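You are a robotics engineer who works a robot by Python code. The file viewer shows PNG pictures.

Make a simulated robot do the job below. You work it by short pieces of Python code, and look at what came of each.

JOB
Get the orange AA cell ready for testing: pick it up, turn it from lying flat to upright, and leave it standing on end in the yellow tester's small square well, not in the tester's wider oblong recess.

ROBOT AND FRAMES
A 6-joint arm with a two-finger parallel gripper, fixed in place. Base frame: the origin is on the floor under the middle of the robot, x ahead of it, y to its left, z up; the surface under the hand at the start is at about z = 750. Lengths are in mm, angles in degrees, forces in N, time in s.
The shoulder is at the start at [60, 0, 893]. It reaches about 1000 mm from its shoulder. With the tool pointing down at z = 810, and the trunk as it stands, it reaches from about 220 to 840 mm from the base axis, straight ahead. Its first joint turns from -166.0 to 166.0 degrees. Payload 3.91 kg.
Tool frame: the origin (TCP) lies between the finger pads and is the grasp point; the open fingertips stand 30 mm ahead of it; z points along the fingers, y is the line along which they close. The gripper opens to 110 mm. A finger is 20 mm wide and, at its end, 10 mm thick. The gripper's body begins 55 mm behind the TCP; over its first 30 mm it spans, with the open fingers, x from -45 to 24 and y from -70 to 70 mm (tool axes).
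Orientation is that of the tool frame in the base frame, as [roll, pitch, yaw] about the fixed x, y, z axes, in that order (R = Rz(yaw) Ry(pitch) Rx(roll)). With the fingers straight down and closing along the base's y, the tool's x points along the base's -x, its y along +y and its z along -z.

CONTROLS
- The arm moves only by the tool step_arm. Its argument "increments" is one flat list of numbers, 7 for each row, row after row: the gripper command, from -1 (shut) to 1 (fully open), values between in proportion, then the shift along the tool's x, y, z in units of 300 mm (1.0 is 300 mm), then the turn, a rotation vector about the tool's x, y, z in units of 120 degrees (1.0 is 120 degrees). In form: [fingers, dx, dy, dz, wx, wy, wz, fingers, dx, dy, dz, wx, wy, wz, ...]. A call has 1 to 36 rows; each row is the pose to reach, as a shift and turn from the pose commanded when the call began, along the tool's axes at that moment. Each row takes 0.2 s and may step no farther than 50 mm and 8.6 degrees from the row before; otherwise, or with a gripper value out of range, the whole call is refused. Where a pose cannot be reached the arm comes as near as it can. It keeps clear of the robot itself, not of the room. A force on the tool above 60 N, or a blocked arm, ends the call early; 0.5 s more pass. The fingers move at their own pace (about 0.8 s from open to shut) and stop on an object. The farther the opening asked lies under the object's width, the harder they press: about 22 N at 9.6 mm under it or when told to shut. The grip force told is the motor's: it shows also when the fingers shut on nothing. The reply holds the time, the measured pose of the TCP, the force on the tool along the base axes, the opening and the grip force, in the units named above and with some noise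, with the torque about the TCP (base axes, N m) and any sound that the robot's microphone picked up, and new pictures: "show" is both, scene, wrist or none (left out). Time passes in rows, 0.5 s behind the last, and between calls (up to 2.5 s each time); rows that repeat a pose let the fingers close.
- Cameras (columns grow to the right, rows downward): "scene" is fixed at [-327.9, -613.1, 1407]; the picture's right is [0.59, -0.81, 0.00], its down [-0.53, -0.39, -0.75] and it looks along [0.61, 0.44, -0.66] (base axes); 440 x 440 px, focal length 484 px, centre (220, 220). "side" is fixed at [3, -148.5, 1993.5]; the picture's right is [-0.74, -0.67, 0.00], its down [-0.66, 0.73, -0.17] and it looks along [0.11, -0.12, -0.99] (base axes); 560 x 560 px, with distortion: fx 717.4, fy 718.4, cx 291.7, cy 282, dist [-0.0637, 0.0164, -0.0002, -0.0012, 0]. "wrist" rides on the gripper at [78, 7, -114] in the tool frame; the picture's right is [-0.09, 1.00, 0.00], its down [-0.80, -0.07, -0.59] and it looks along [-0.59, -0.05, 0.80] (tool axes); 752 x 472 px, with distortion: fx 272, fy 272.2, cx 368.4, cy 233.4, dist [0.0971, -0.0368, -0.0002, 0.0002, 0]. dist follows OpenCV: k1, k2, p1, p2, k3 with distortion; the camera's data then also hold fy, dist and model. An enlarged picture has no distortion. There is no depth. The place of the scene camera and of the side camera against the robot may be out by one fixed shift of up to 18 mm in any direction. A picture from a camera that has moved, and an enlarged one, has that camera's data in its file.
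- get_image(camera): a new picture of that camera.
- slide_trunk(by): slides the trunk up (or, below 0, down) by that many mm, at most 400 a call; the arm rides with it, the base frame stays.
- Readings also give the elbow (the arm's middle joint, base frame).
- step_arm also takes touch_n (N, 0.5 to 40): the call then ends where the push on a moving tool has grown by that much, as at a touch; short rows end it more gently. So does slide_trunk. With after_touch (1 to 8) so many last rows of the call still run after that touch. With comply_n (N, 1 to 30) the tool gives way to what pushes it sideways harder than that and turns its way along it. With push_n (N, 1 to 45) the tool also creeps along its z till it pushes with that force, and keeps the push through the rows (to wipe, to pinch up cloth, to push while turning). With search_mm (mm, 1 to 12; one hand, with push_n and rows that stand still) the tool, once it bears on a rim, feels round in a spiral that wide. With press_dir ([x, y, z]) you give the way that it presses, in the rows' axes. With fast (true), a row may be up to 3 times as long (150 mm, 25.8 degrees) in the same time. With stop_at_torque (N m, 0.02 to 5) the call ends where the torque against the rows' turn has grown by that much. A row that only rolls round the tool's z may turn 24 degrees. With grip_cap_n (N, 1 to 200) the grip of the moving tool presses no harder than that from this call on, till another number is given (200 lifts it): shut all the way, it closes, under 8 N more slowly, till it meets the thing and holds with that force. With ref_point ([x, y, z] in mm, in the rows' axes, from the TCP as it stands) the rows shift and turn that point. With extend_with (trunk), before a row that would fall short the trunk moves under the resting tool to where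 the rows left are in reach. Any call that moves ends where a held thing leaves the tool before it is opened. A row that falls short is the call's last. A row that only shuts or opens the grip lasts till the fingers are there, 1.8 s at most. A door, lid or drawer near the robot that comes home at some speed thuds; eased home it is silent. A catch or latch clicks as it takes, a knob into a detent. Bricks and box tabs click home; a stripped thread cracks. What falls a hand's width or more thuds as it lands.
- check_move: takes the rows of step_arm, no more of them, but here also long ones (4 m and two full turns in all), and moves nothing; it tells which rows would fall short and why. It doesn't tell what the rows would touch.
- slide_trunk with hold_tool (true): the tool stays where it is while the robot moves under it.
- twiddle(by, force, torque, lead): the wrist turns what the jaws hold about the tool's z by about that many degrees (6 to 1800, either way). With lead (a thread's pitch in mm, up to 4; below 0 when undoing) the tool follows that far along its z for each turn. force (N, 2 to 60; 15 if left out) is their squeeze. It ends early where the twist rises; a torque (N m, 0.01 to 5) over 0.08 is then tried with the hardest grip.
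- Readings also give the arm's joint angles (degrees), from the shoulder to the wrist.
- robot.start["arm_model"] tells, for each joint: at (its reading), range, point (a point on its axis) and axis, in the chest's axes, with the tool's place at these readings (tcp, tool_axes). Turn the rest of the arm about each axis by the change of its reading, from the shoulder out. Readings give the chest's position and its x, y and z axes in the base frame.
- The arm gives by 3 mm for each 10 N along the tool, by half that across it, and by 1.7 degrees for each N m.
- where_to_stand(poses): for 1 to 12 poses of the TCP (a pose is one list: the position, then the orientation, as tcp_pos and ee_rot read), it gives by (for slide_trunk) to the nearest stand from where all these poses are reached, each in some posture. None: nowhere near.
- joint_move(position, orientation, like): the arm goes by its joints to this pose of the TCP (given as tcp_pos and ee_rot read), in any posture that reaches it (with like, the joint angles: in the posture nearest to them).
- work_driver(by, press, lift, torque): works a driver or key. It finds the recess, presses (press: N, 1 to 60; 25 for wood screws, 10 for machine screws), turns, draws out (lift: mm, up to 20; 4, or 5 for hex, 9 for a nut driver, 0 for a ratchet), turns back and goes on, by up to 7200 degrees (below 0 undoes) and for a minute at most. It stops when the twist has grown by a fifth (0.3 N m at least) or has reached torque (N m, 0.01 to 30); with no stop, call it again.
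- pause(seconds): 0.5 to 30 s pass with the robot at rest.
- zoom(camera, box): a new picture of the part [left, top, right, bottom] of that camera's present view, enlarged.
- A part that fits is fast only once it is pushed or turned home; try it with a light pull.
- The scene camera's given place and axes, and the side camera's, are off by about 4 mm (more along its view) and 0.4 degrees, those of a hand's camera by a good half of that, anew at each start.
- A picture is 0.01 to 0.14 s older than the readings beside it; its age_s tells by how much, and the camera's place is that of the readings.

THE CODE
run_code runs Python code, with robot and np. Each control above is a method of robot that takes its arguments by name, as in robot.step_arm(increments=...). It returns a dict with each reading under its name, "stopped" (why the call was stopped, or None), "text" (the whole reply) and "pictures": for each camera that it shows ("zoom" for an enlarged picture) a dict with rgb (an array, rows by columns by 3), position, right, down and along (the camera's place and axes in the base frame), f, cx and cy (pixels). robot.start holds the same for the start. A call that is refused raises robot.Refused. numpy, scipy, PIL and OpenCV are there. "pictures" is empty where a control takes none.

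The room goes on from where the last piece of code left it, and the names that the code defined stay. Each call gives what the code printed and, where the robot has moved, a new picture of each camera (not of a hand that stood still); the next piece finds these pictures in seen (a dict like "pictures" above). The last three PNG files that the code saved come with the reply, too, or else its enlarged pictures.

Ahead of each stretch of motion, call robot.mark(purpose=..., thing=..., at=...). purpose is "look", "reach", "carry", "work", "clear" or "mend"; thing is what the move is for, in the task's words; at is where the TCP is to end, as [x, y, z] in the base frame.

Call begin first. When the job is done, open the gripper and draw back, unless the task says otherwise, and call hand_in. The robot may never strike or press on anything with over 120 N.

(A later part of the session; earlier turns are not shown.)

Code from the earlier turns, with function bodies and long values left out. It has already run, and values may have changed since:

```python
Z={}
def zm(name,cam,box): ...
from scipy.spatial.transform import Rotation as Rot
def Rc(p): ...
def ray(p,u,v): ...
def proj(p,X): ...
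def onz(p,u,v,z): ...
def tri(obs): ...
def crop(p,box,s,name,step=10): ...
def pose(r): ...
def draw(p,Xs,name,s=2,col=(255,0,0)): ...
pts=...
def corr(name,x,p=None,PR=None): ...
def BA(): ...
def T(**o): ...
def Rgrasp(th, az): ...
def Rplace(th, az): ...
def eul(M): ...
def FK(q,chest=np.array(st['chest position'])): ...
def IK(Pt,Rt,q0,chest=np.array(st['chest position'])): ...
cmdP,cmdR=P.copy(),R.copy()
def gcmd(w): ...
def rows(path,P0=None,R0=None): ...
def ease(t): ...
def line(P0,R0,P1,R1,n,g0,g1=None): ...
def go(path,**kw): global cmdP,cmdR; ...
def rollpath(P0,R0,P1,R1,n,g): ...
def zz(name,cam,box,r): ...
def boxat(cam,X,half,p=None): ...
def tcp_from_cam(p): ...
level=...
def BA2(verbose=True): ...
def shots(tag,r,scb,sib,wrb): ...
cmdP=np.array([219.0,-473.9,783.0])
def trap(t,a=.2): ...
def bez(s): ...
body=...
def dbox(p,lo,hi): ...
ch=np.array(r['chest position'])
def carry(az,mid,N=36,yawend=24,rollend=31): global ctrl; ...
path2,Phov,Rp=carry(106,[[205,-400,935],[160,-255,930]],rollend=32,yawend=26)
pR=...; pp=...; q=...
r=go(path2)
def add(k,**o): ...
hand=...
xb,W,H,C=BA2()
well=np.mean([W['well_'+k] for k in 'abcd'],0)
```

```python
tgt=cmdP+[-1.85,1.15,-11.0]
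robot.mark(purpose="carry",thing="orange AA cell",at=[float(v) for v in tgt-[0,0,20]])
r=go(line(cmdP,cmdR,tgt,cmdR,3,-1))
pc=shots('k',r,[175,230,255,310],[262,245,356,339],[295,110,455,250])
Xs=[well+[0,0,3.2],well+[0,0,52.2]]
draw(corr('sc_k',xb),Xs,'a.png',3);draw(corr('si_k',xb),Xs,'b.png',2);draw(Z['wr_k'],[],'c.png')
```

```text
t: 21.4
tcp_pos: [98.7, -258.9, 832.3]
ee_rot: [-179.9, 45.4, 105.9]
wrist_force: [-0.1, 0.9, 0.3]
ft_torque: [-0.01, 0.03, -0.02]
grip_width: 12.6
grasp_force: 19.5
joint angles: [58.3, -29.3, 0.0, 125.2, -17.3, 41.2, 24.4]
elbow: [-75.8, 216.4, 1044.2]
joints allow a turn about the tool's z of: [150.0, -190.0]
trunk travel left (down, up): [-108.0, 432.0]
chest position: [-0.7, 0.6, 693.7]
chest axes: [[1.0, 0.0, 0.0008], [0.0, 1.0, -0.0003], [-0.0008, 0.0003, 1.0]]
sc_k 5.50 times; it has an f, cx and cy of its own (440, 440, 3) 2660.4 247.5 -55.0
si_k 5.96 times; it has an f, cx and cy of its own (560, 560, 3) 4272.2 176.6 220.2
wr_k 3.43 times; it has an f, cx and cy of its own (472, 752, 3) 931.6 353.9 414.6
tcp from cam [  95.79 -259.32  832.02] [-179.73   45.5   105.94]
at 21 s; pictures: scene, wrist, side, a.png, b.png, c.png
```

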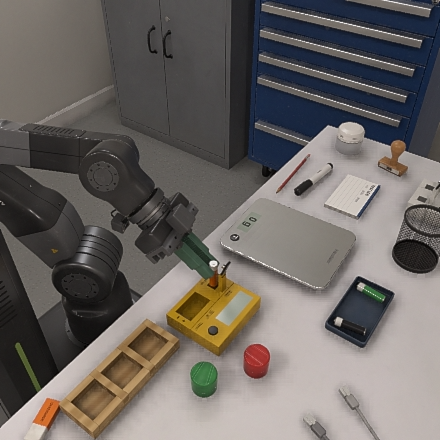

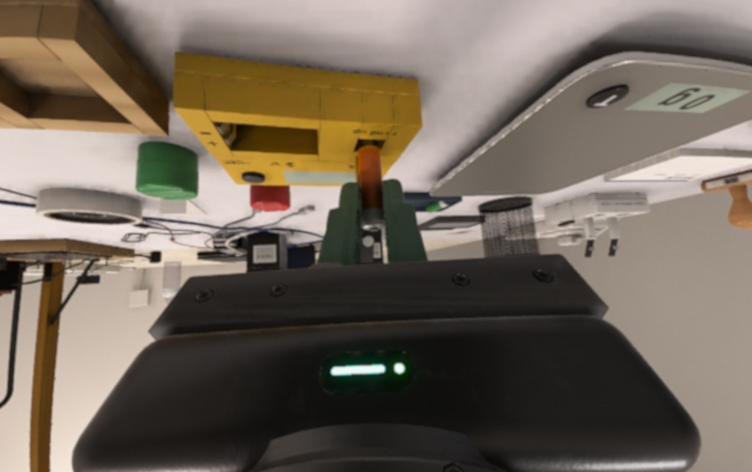

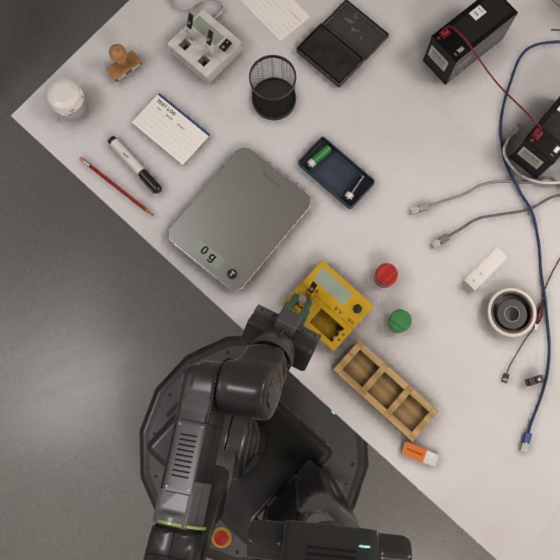

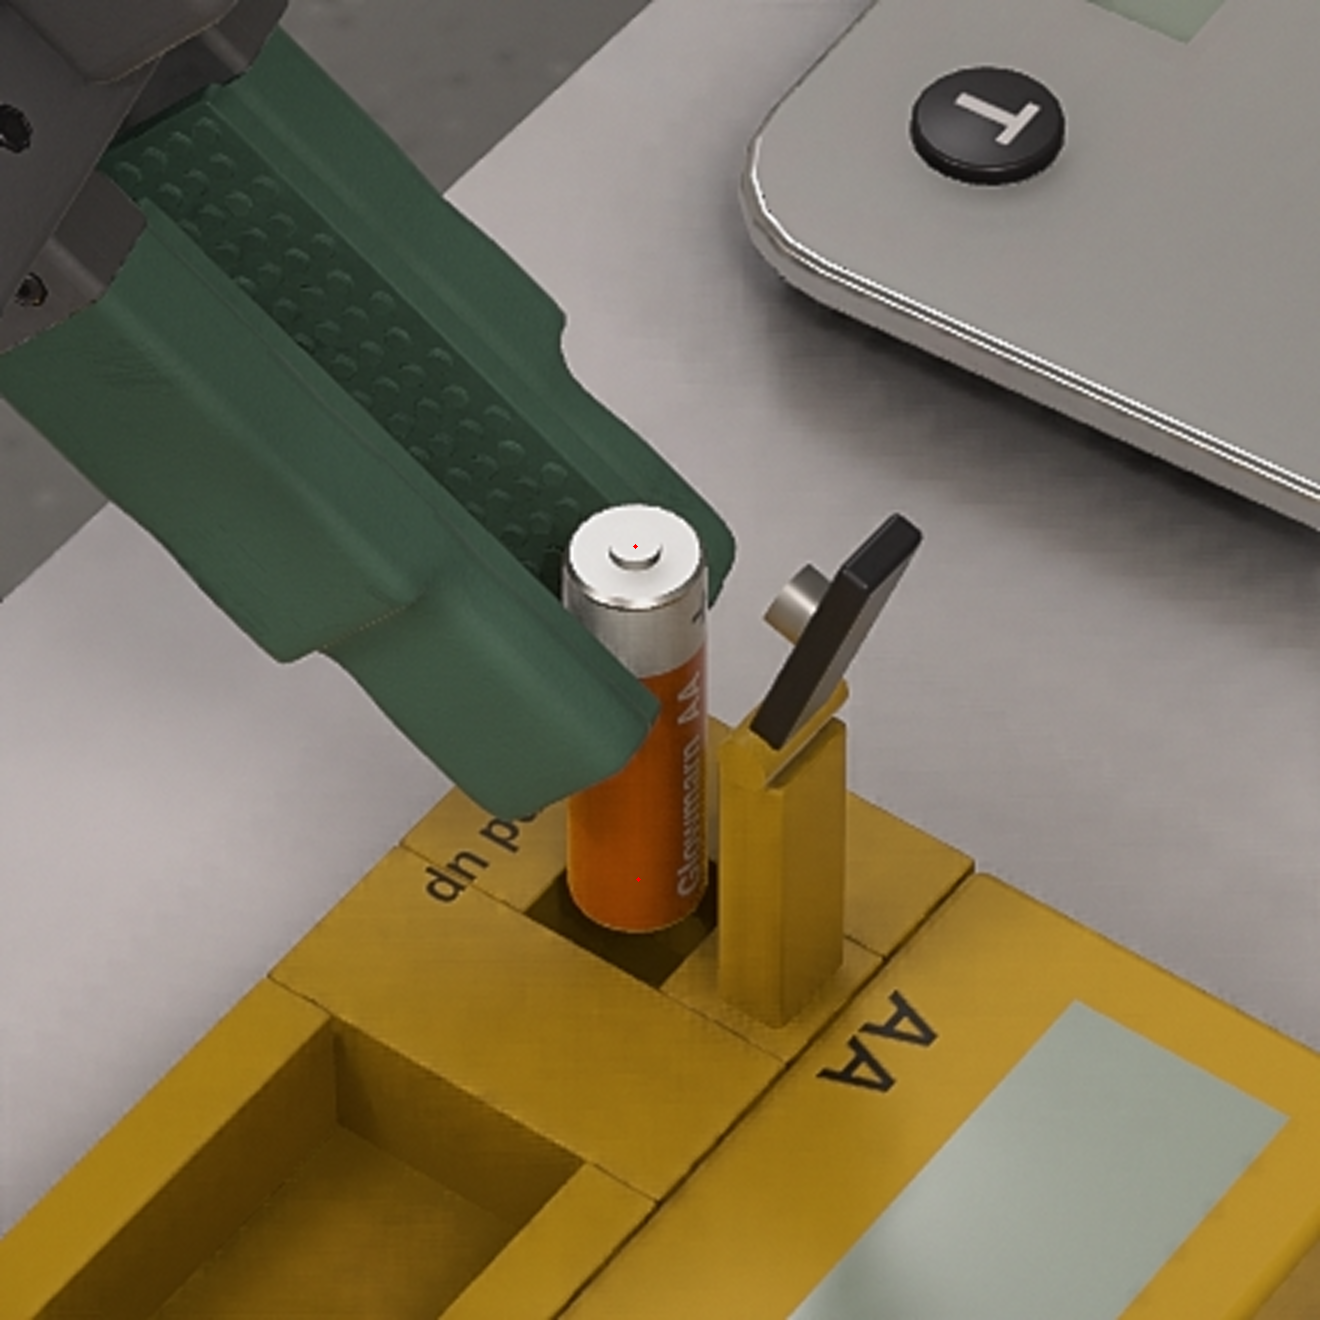

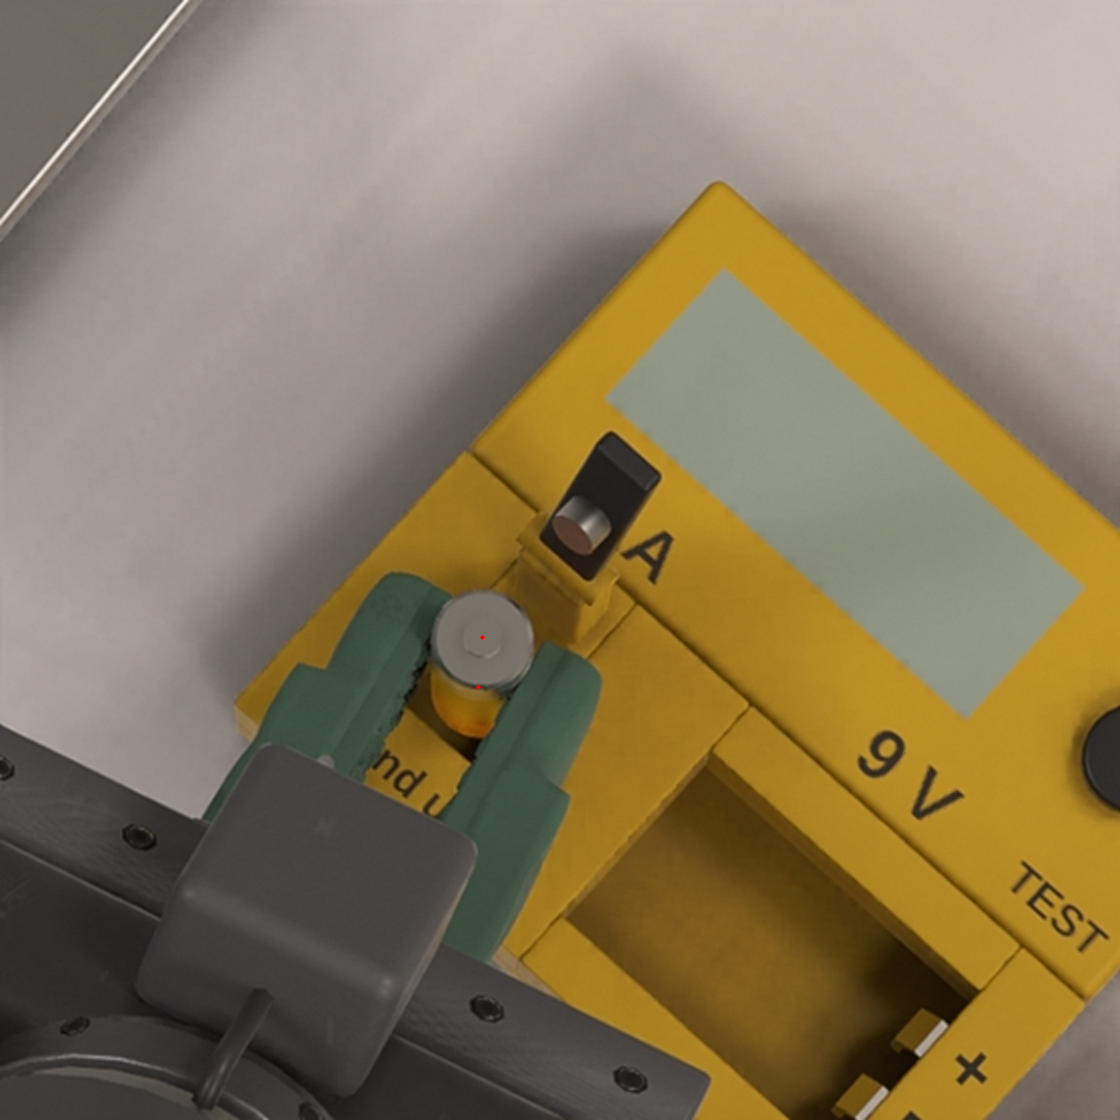

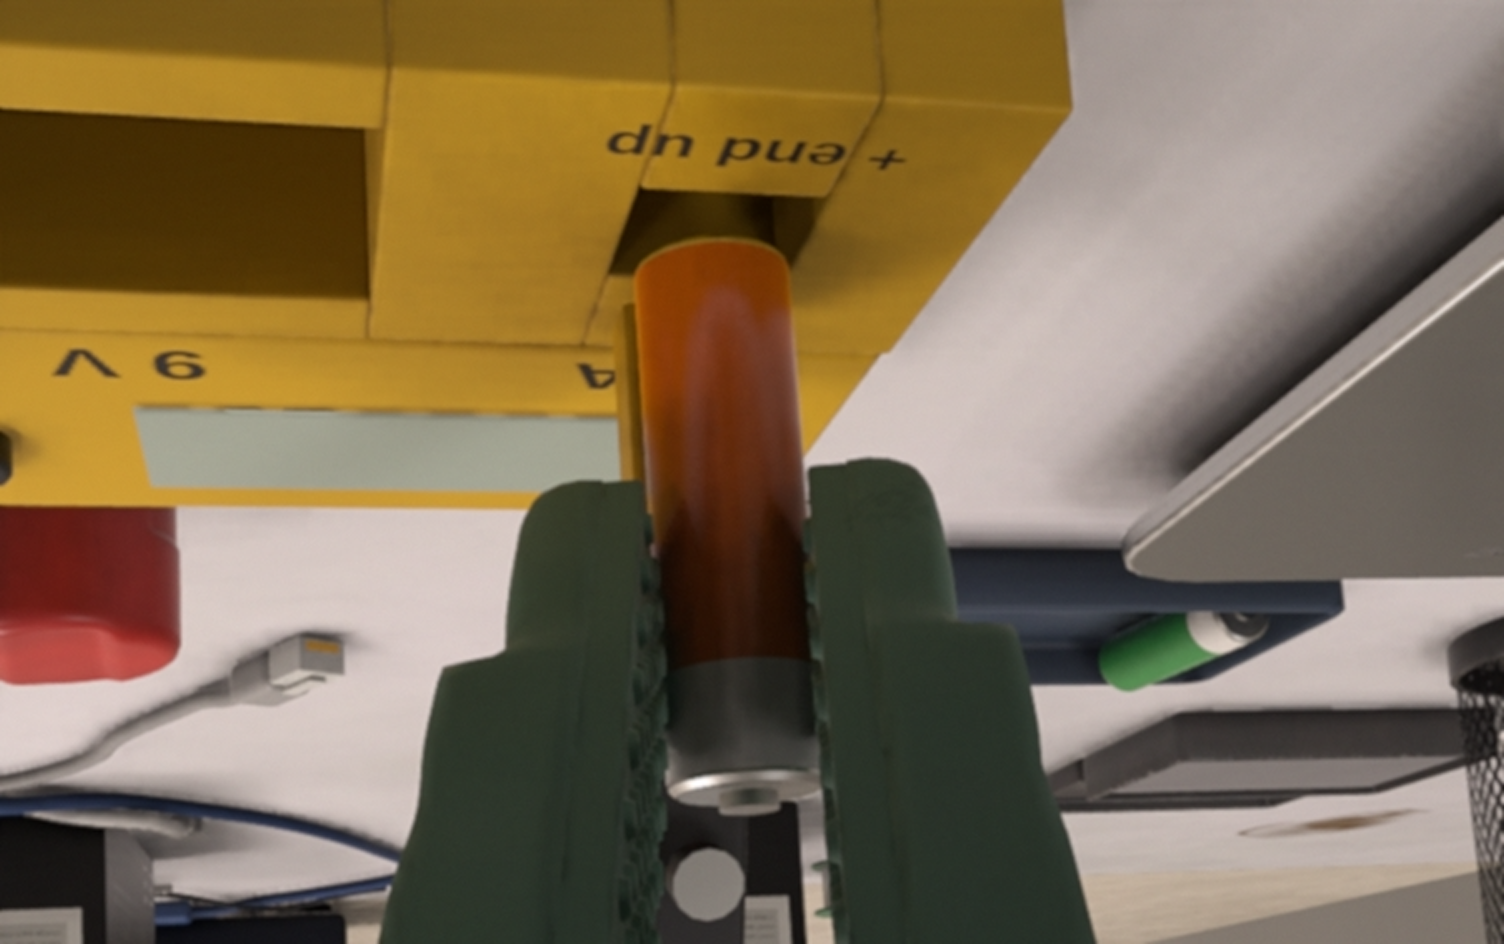

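```python
robot.mark(purpose="carry",thing="orange AA cell",at=[float(v) for v in cmdP-[0,0,20]])
r=go([(cmdP-[0,0,d],cmdR,-1) for d in (2.5,5,9,13,16,17.5,18.7,19.6,20.3)],touch_n=3)
pc=shots('l',r,[175,230,255,310],[262,245,356,339],[295,110,455,250])
Xs=[well+[0,0,52.2-19.4]]
draw(corr('sc_l',xb),Xs,'a.png',3);draw(corr('si_l',xb),Xs,'b.png',2);draw(Z['wr_l'],[],'c.png')
```

```text
t: 23.4
tcp_pos: [99.7, -257.7, 813.2]
ee_rot: [-179.9, 45.4, 105.9]
wrist_force: [-0.6, 0.1, 0.0]
ft_torque: [0.01, 0.0, 0.0]
grip_width: 12.6
grasp_force: 19.6
joint angles: [58.5, -28.4, 0.0, 128.3, -18.7, 37.2, 26.2]
elbow: [-72.1, 212.1, 1049.3]
joints allow a turn about the tool's z of: [140.0, -190.0]
trunk travel left (down, up): [-108.0, 432.0]
chest position: [-0.7, 0.6, 693.7]
chest axes: [[1.0, 0.0, 0.0008], [0.0, 1.0, -0.0003], [-0.0008, 0.0003, 1.0]]
sc_l 5.50 times; it has an f, cx and cy of its own (440, 440, 3) 2660.4 247.5 -55.0
si_l 5.96 times; it has an f, cx and cy of its own (560, 560, 3) 4272.2 176.6 220.2
wr_l 3.43 times; it has an f, cx and cy of its own (472, 752, 3) 931.6 353.9 414.6
tcp from cam [  97.85 -258.54  812.56] [-179.84   45.52  105.84]
at 23 s; pictures: scene, wrist, side, a.png, b.png, c.png
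```

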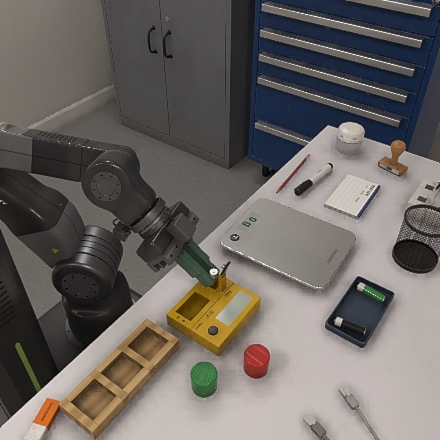

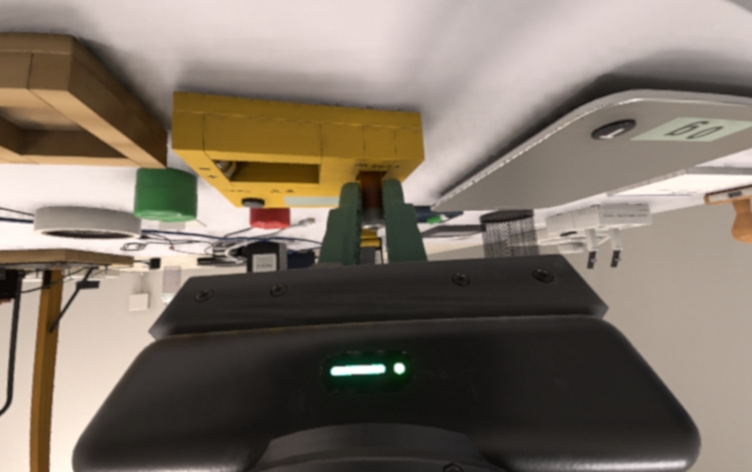

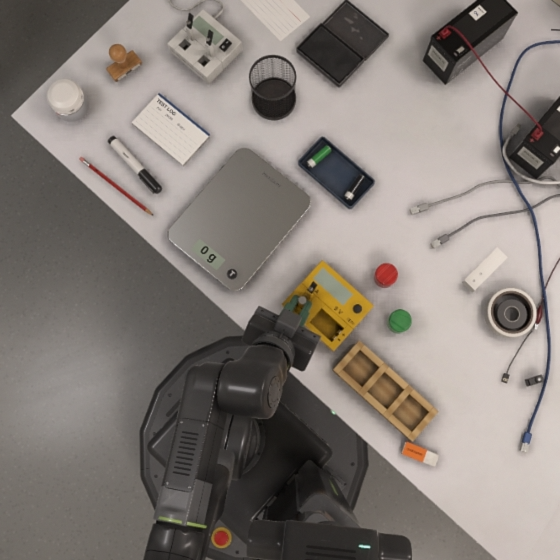

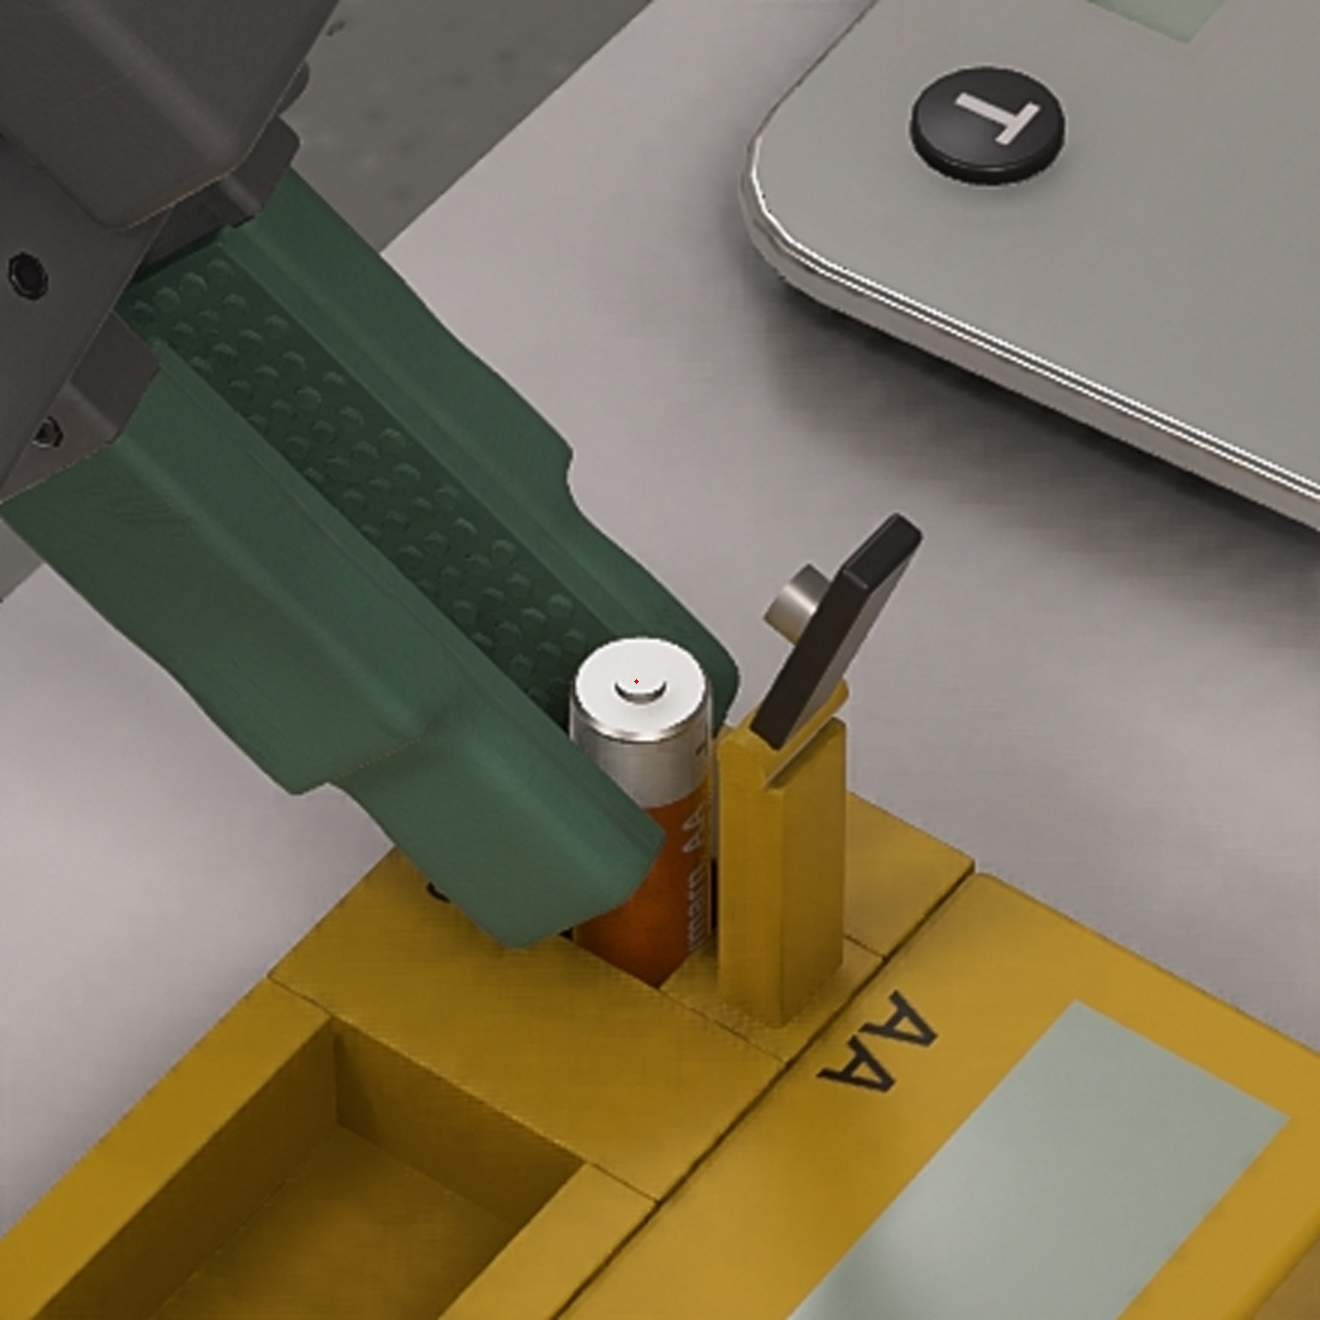

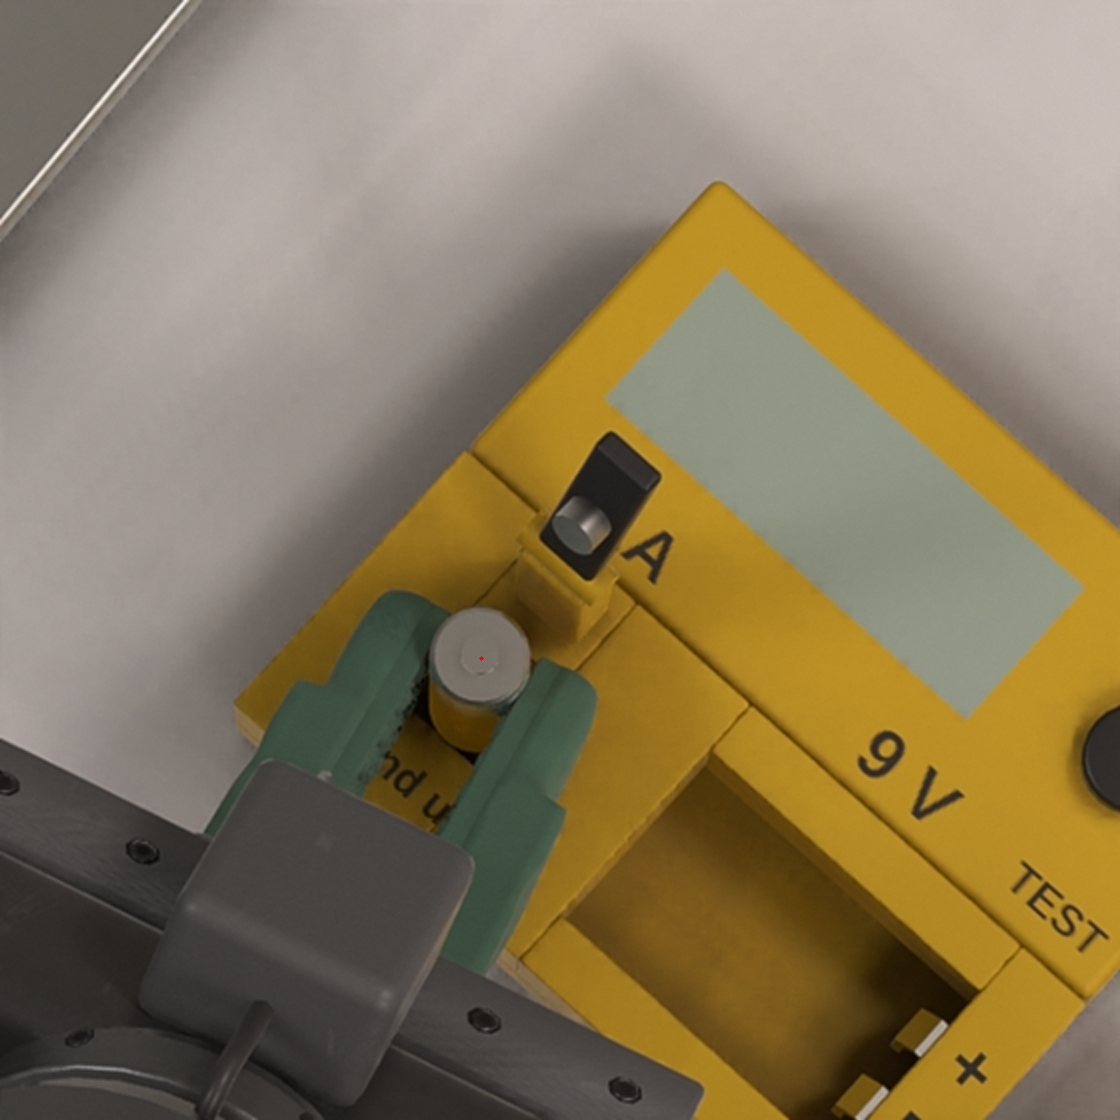

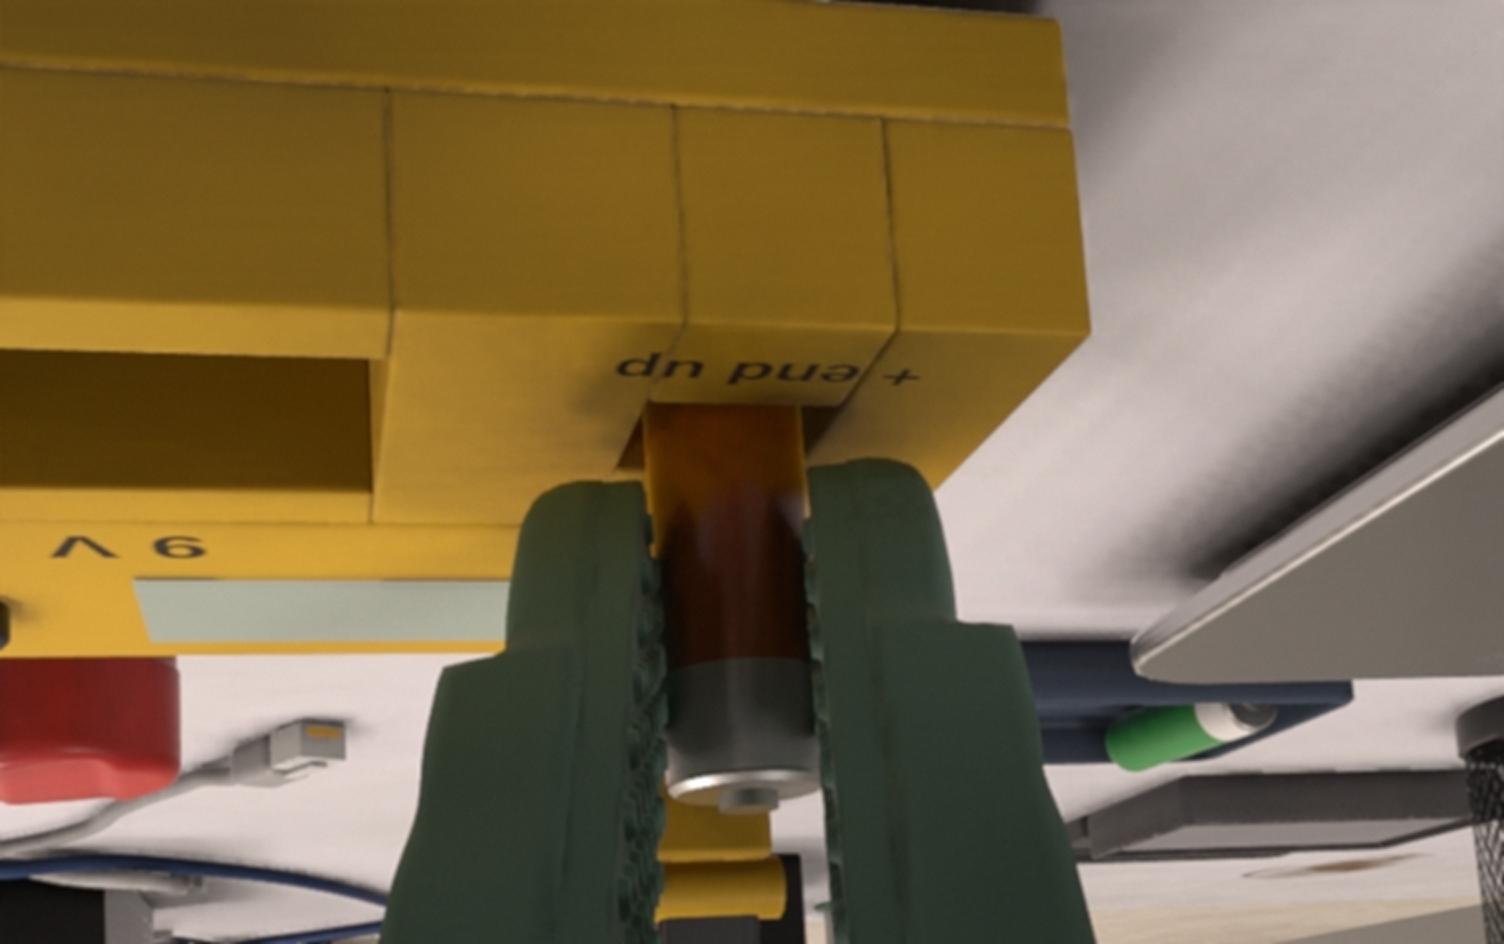

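```python
robot.mark(purpose="carry",thing="orange AA cell",at=[float(v) for v in cmdP-[0,0,1.6]])
r=go([(cmdP+np.array([-.2,.2,-1.8])*d,cmdR,-1) for d in (1/3,2/3,1)],touch_n=2)
pc=shots('m',r,[175,230,255,310],[262,245,356,339],[295,110,455,250])
draw(corr('sc_m',xb),Xs,'a.png',3)
```

```text
t: 24.6
tcp_pos: [98.1, -257.9, 814.0]
ee_rot: [-179.9, 45.4, 105.9]
wrist_force: [0.5, 1.0, -1.3]
ft_torque: [0.07, 0.0, 0.02]
grip_width: 12.6
grasp_force: 19.6
joint angles: [58.4, -28.4, 0.0, 128.5, -18.8, 37.2, 26.3]
elbow: [-70.8, 211.1, 1049.3]
joints allow a turn about the tool's z of: [140.0, -190.0]
trunk travel left (down, up): [-109.0, 431.0]
chest position: [-0.7, 0.6, 693.7]
chest axes: [[1.0, 0.0, 0.0008], [0.0, 1.0, -0.0003], [-0.0008, 0.0003, 1.0]]
stopped in row 3: the force on the tool changed by as much as was asked; the commanded pose now lies on the row's line, as far along as the tool got
sc_m 5.50 times; it has an f, cx and cy of its own (440, 440, 3) 2660.4 247.5 -55.0
si_m 5.96 times; it has an f, cx and cy of its own (560, 560, 3) 4272.2 176.6 220.2
wr_m 3.43 times; it has an f, cx and cy of its own (472, 752, 3) 931.6 353.9 414.6
tcp from cam [  97.36 -257.49  812.82] [-179.91   45.42  105.79]
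at 25 s; pictures: scene, wrist, side, a.png
```

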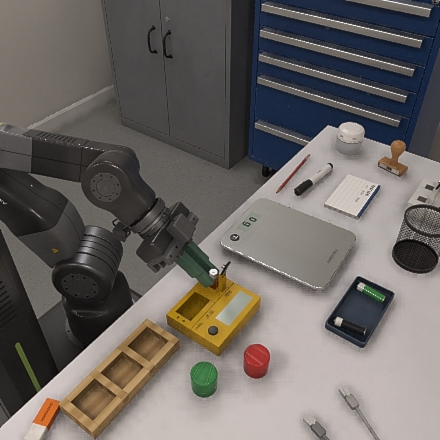

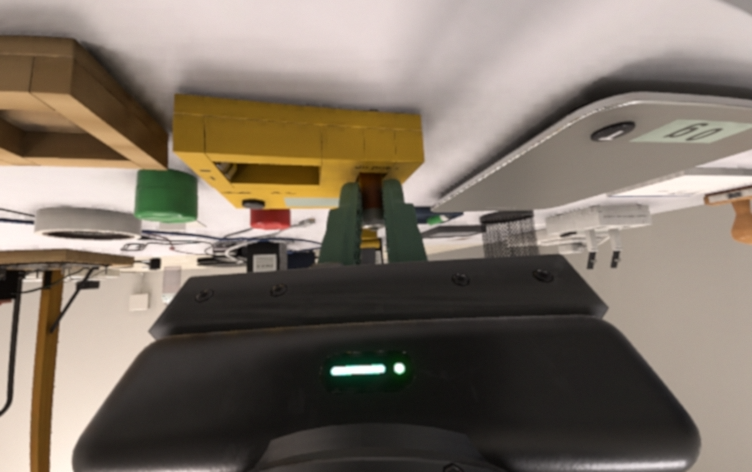

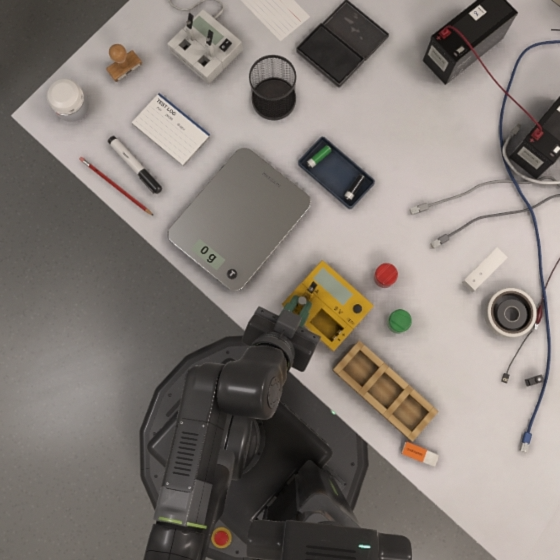

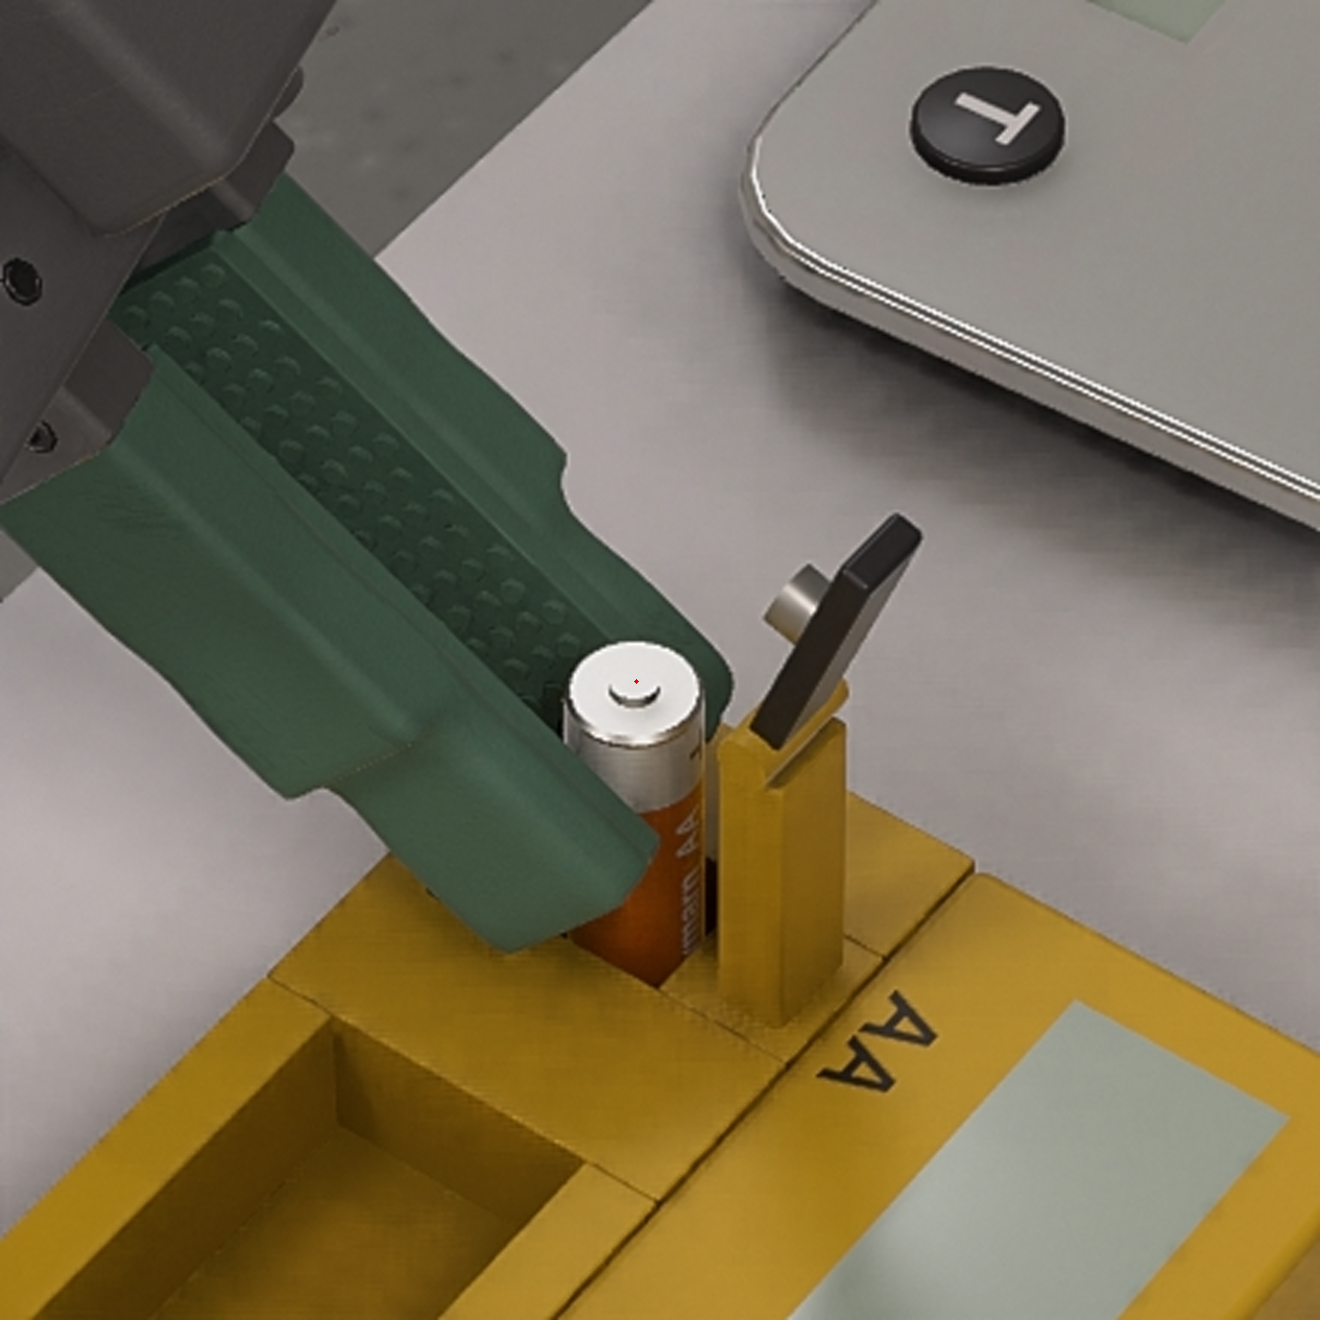

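```python
back=-cmdR[:,2]
ctrl=[cmdP,cmdP+back*32,cmdP+back*32+[0,0,40],cmdP+back*28+[0,0,100]]
n=11
path3=[(cmdP,cmdR,gcmd(20)),(cmdP,cmdR,gcmd(28))]+[(bez(ease(i/n)),cmdR,gcmd(28+82*np.clip((i-3)/6,0,1))) for i in range(1,n+1)]
c=robot.check_move(increments=rows(path3))['text'];print(c)
assert c.startswith('every')
robot.mark(purpose="clear",thing="orange AA cell",at=[float(v) for v in ctrl[-1]])
r=go(path3)
pc=shots('n',r,[175,230,255,310],[262,245,356,339],[290,10,430,130])
draw(corr('sc_n',xb),[],'a.png',3);draw(corr('si_n',xb),[],'b.png',2);draw(Z['wr_n'],[],'c.png')
```

```text
every row is in reach
t: 28.2
tcp_pos: [93.7, -238.9, 933.6]
ee_rot: [179.8, 45.4, 105.6]
wrist_force: [0.9, -0.1, 0.0]
ft_torque: [0.01, -0.04, -0.01]
grip_width: 109.9
grasp_force: 0.1
joint angles: [54.3, -33.7, 0.0, 110.2, -16.0, 60.9, 22.3]
elbow: [-104.2, 227.4, 1024.5]
joints allow a turn about the tool's z of: [150.0, -190.0]
trunk travel left (down, up): [-109.0, 431.0]
chest position: [-0.8, 0.6, 693.7]
chest axes: [[1.0, 0.0, 0.001], [0.0, 1.0, -0.0003], [-0.001, 0.0003, 1.0]]
sc_n 5.50 times; it has an f, cx and cy of its own (440, 440, 3) 2660.4 247.5 -55.0
si_n 5.96 times; it has an f, cx and cy of its own (560, 560, 3) 4272.2 176.6 220.2
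wr_n 4.21 times; it has an f, cx and cy of its own (472, 752, 3) 1145.4 410.4 898.3
tcp from cam [  91.29 -239.19  931.74] [179.83  45.36 105.72]
at 28 s; pictures: scene, wrist, side, a.png, b.png, c.png
```

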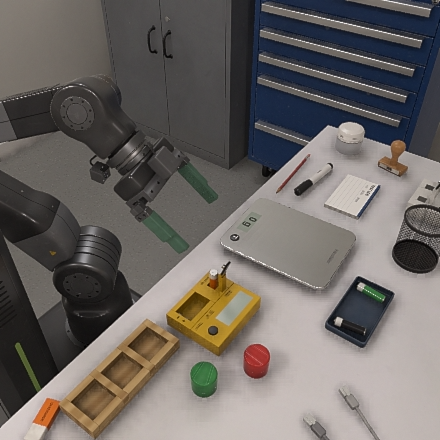

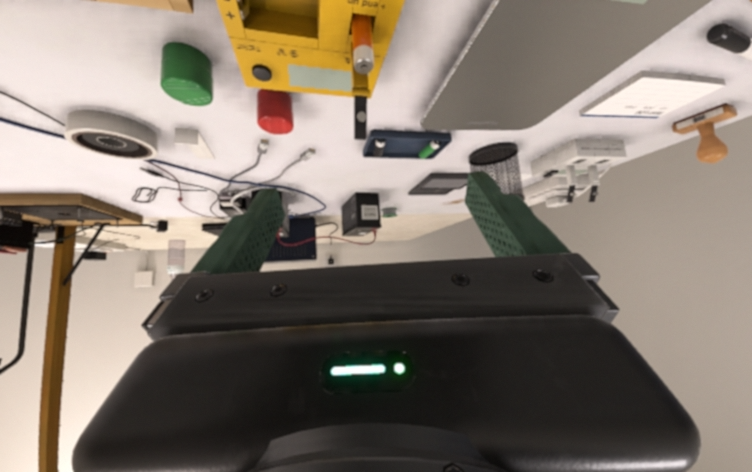

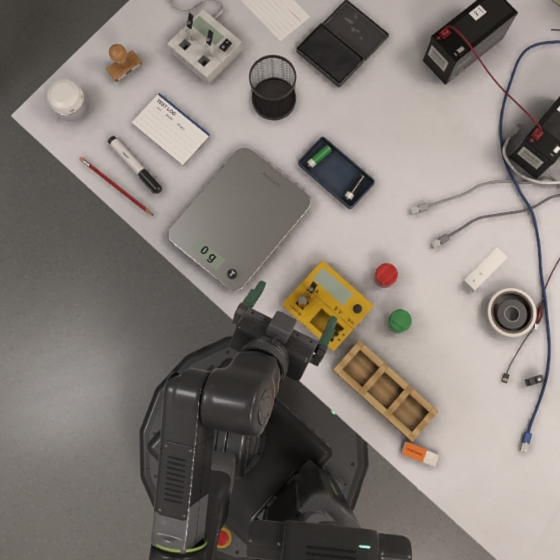

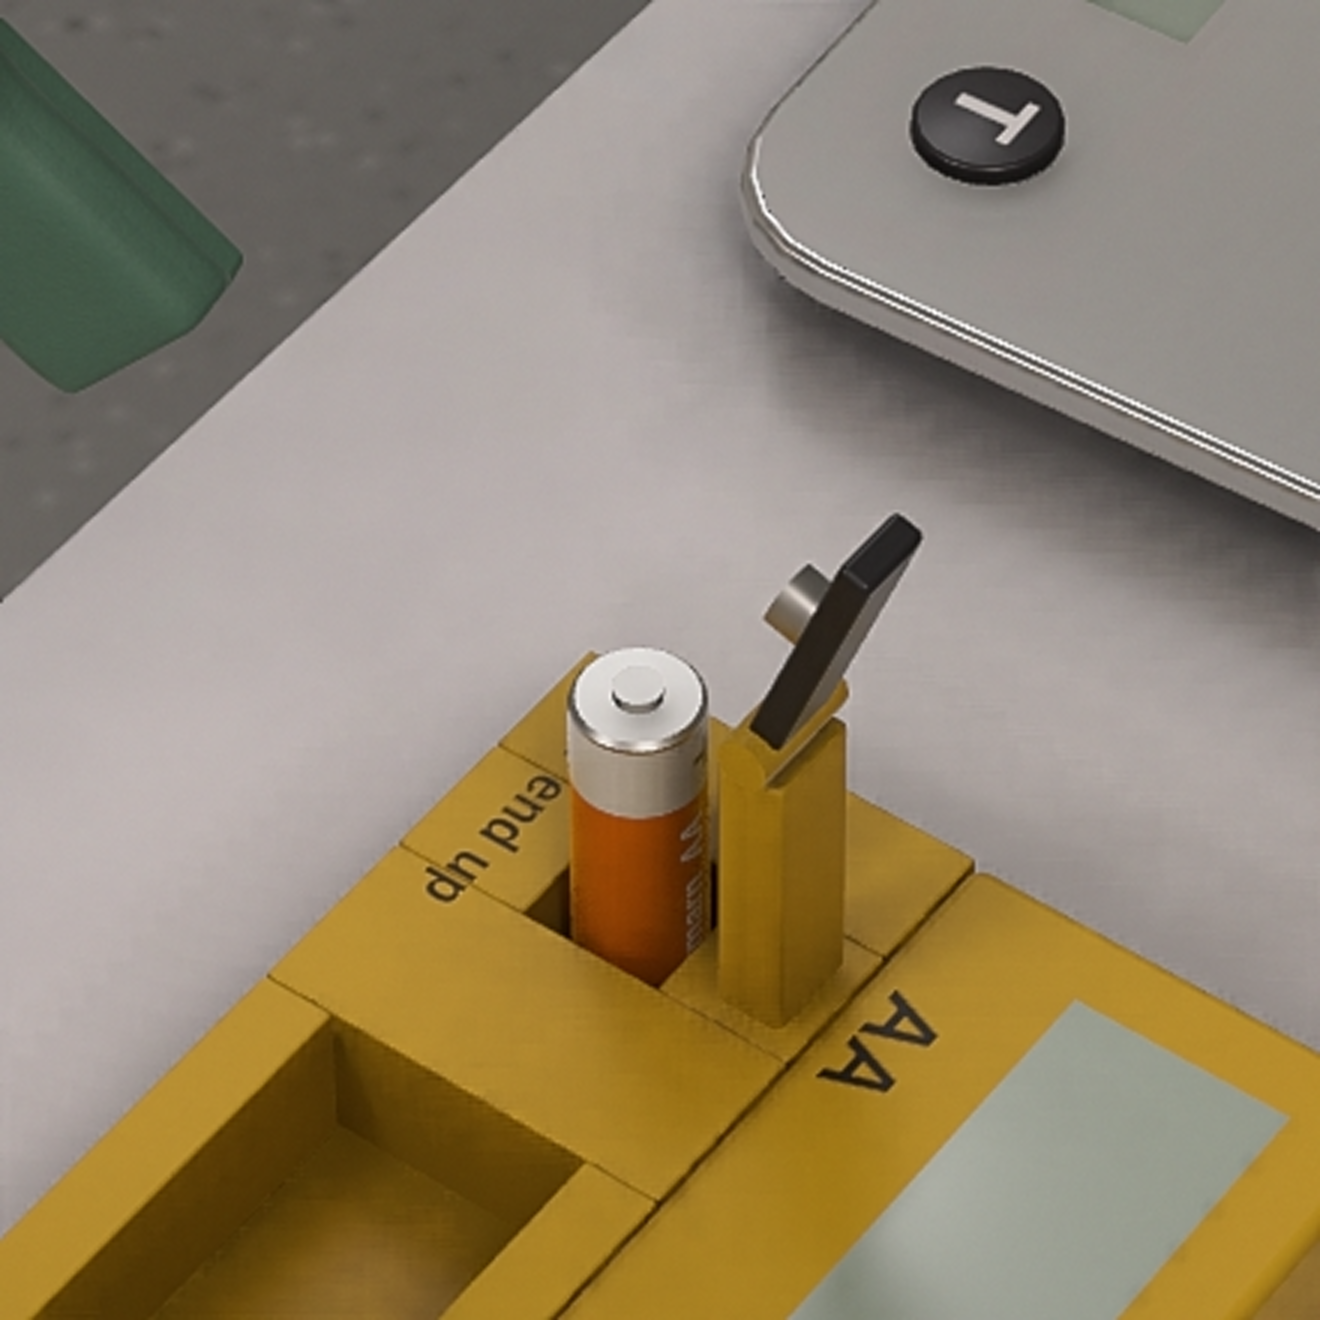

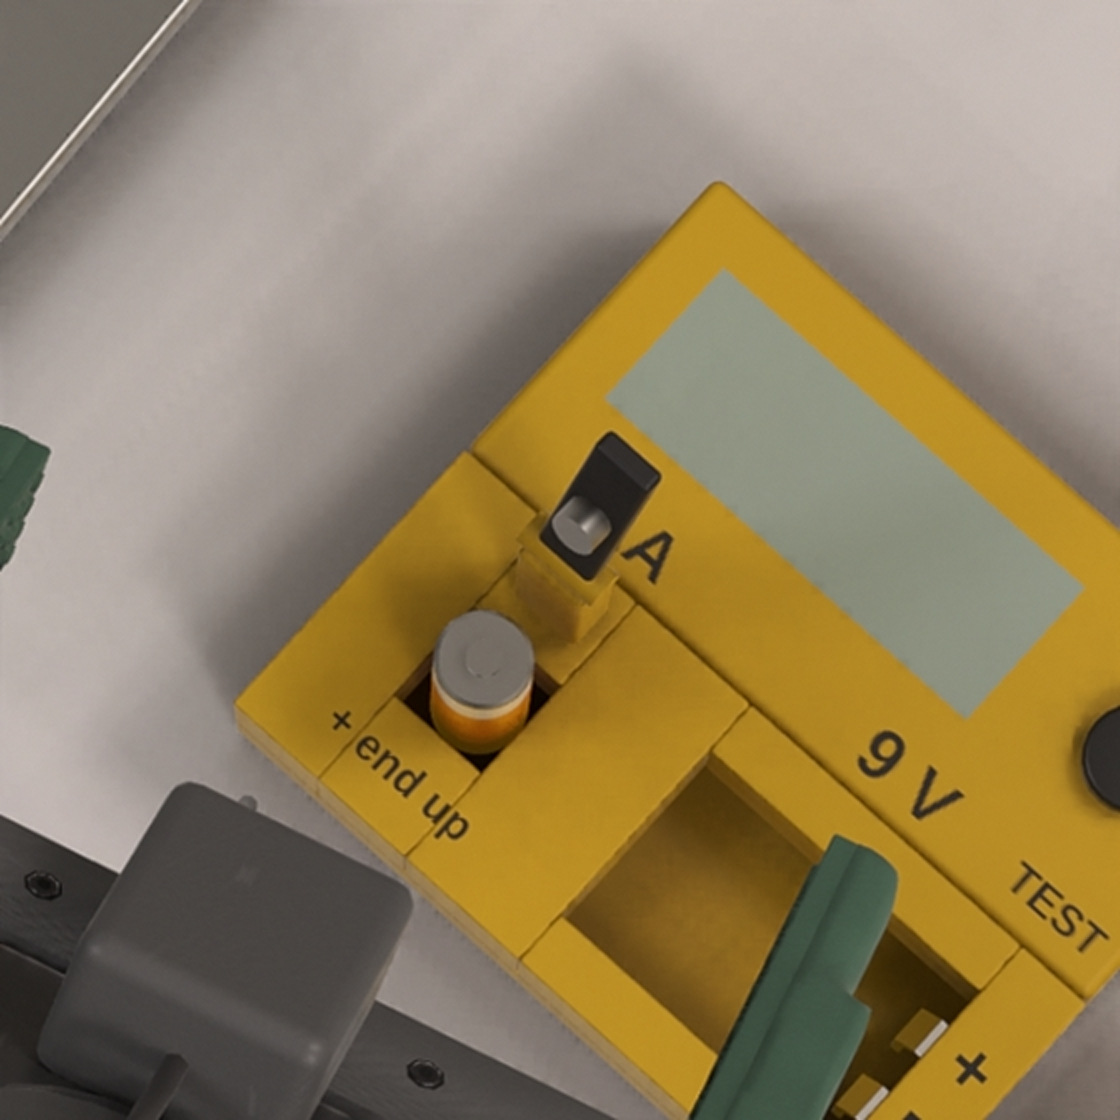

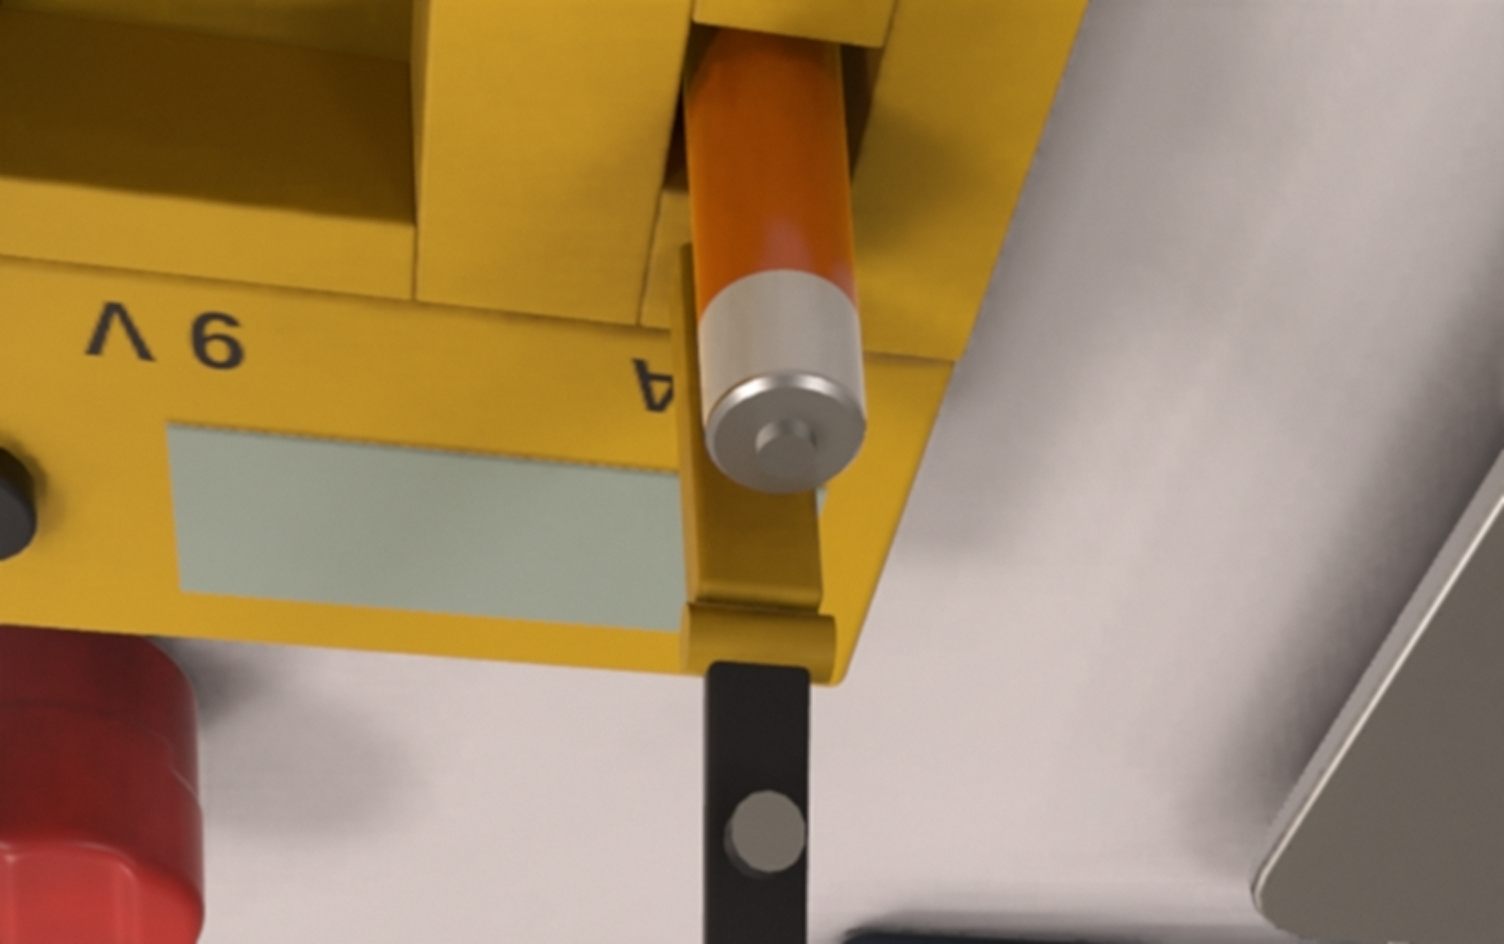

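Request:
hand_in()

```text
Handed in.
```

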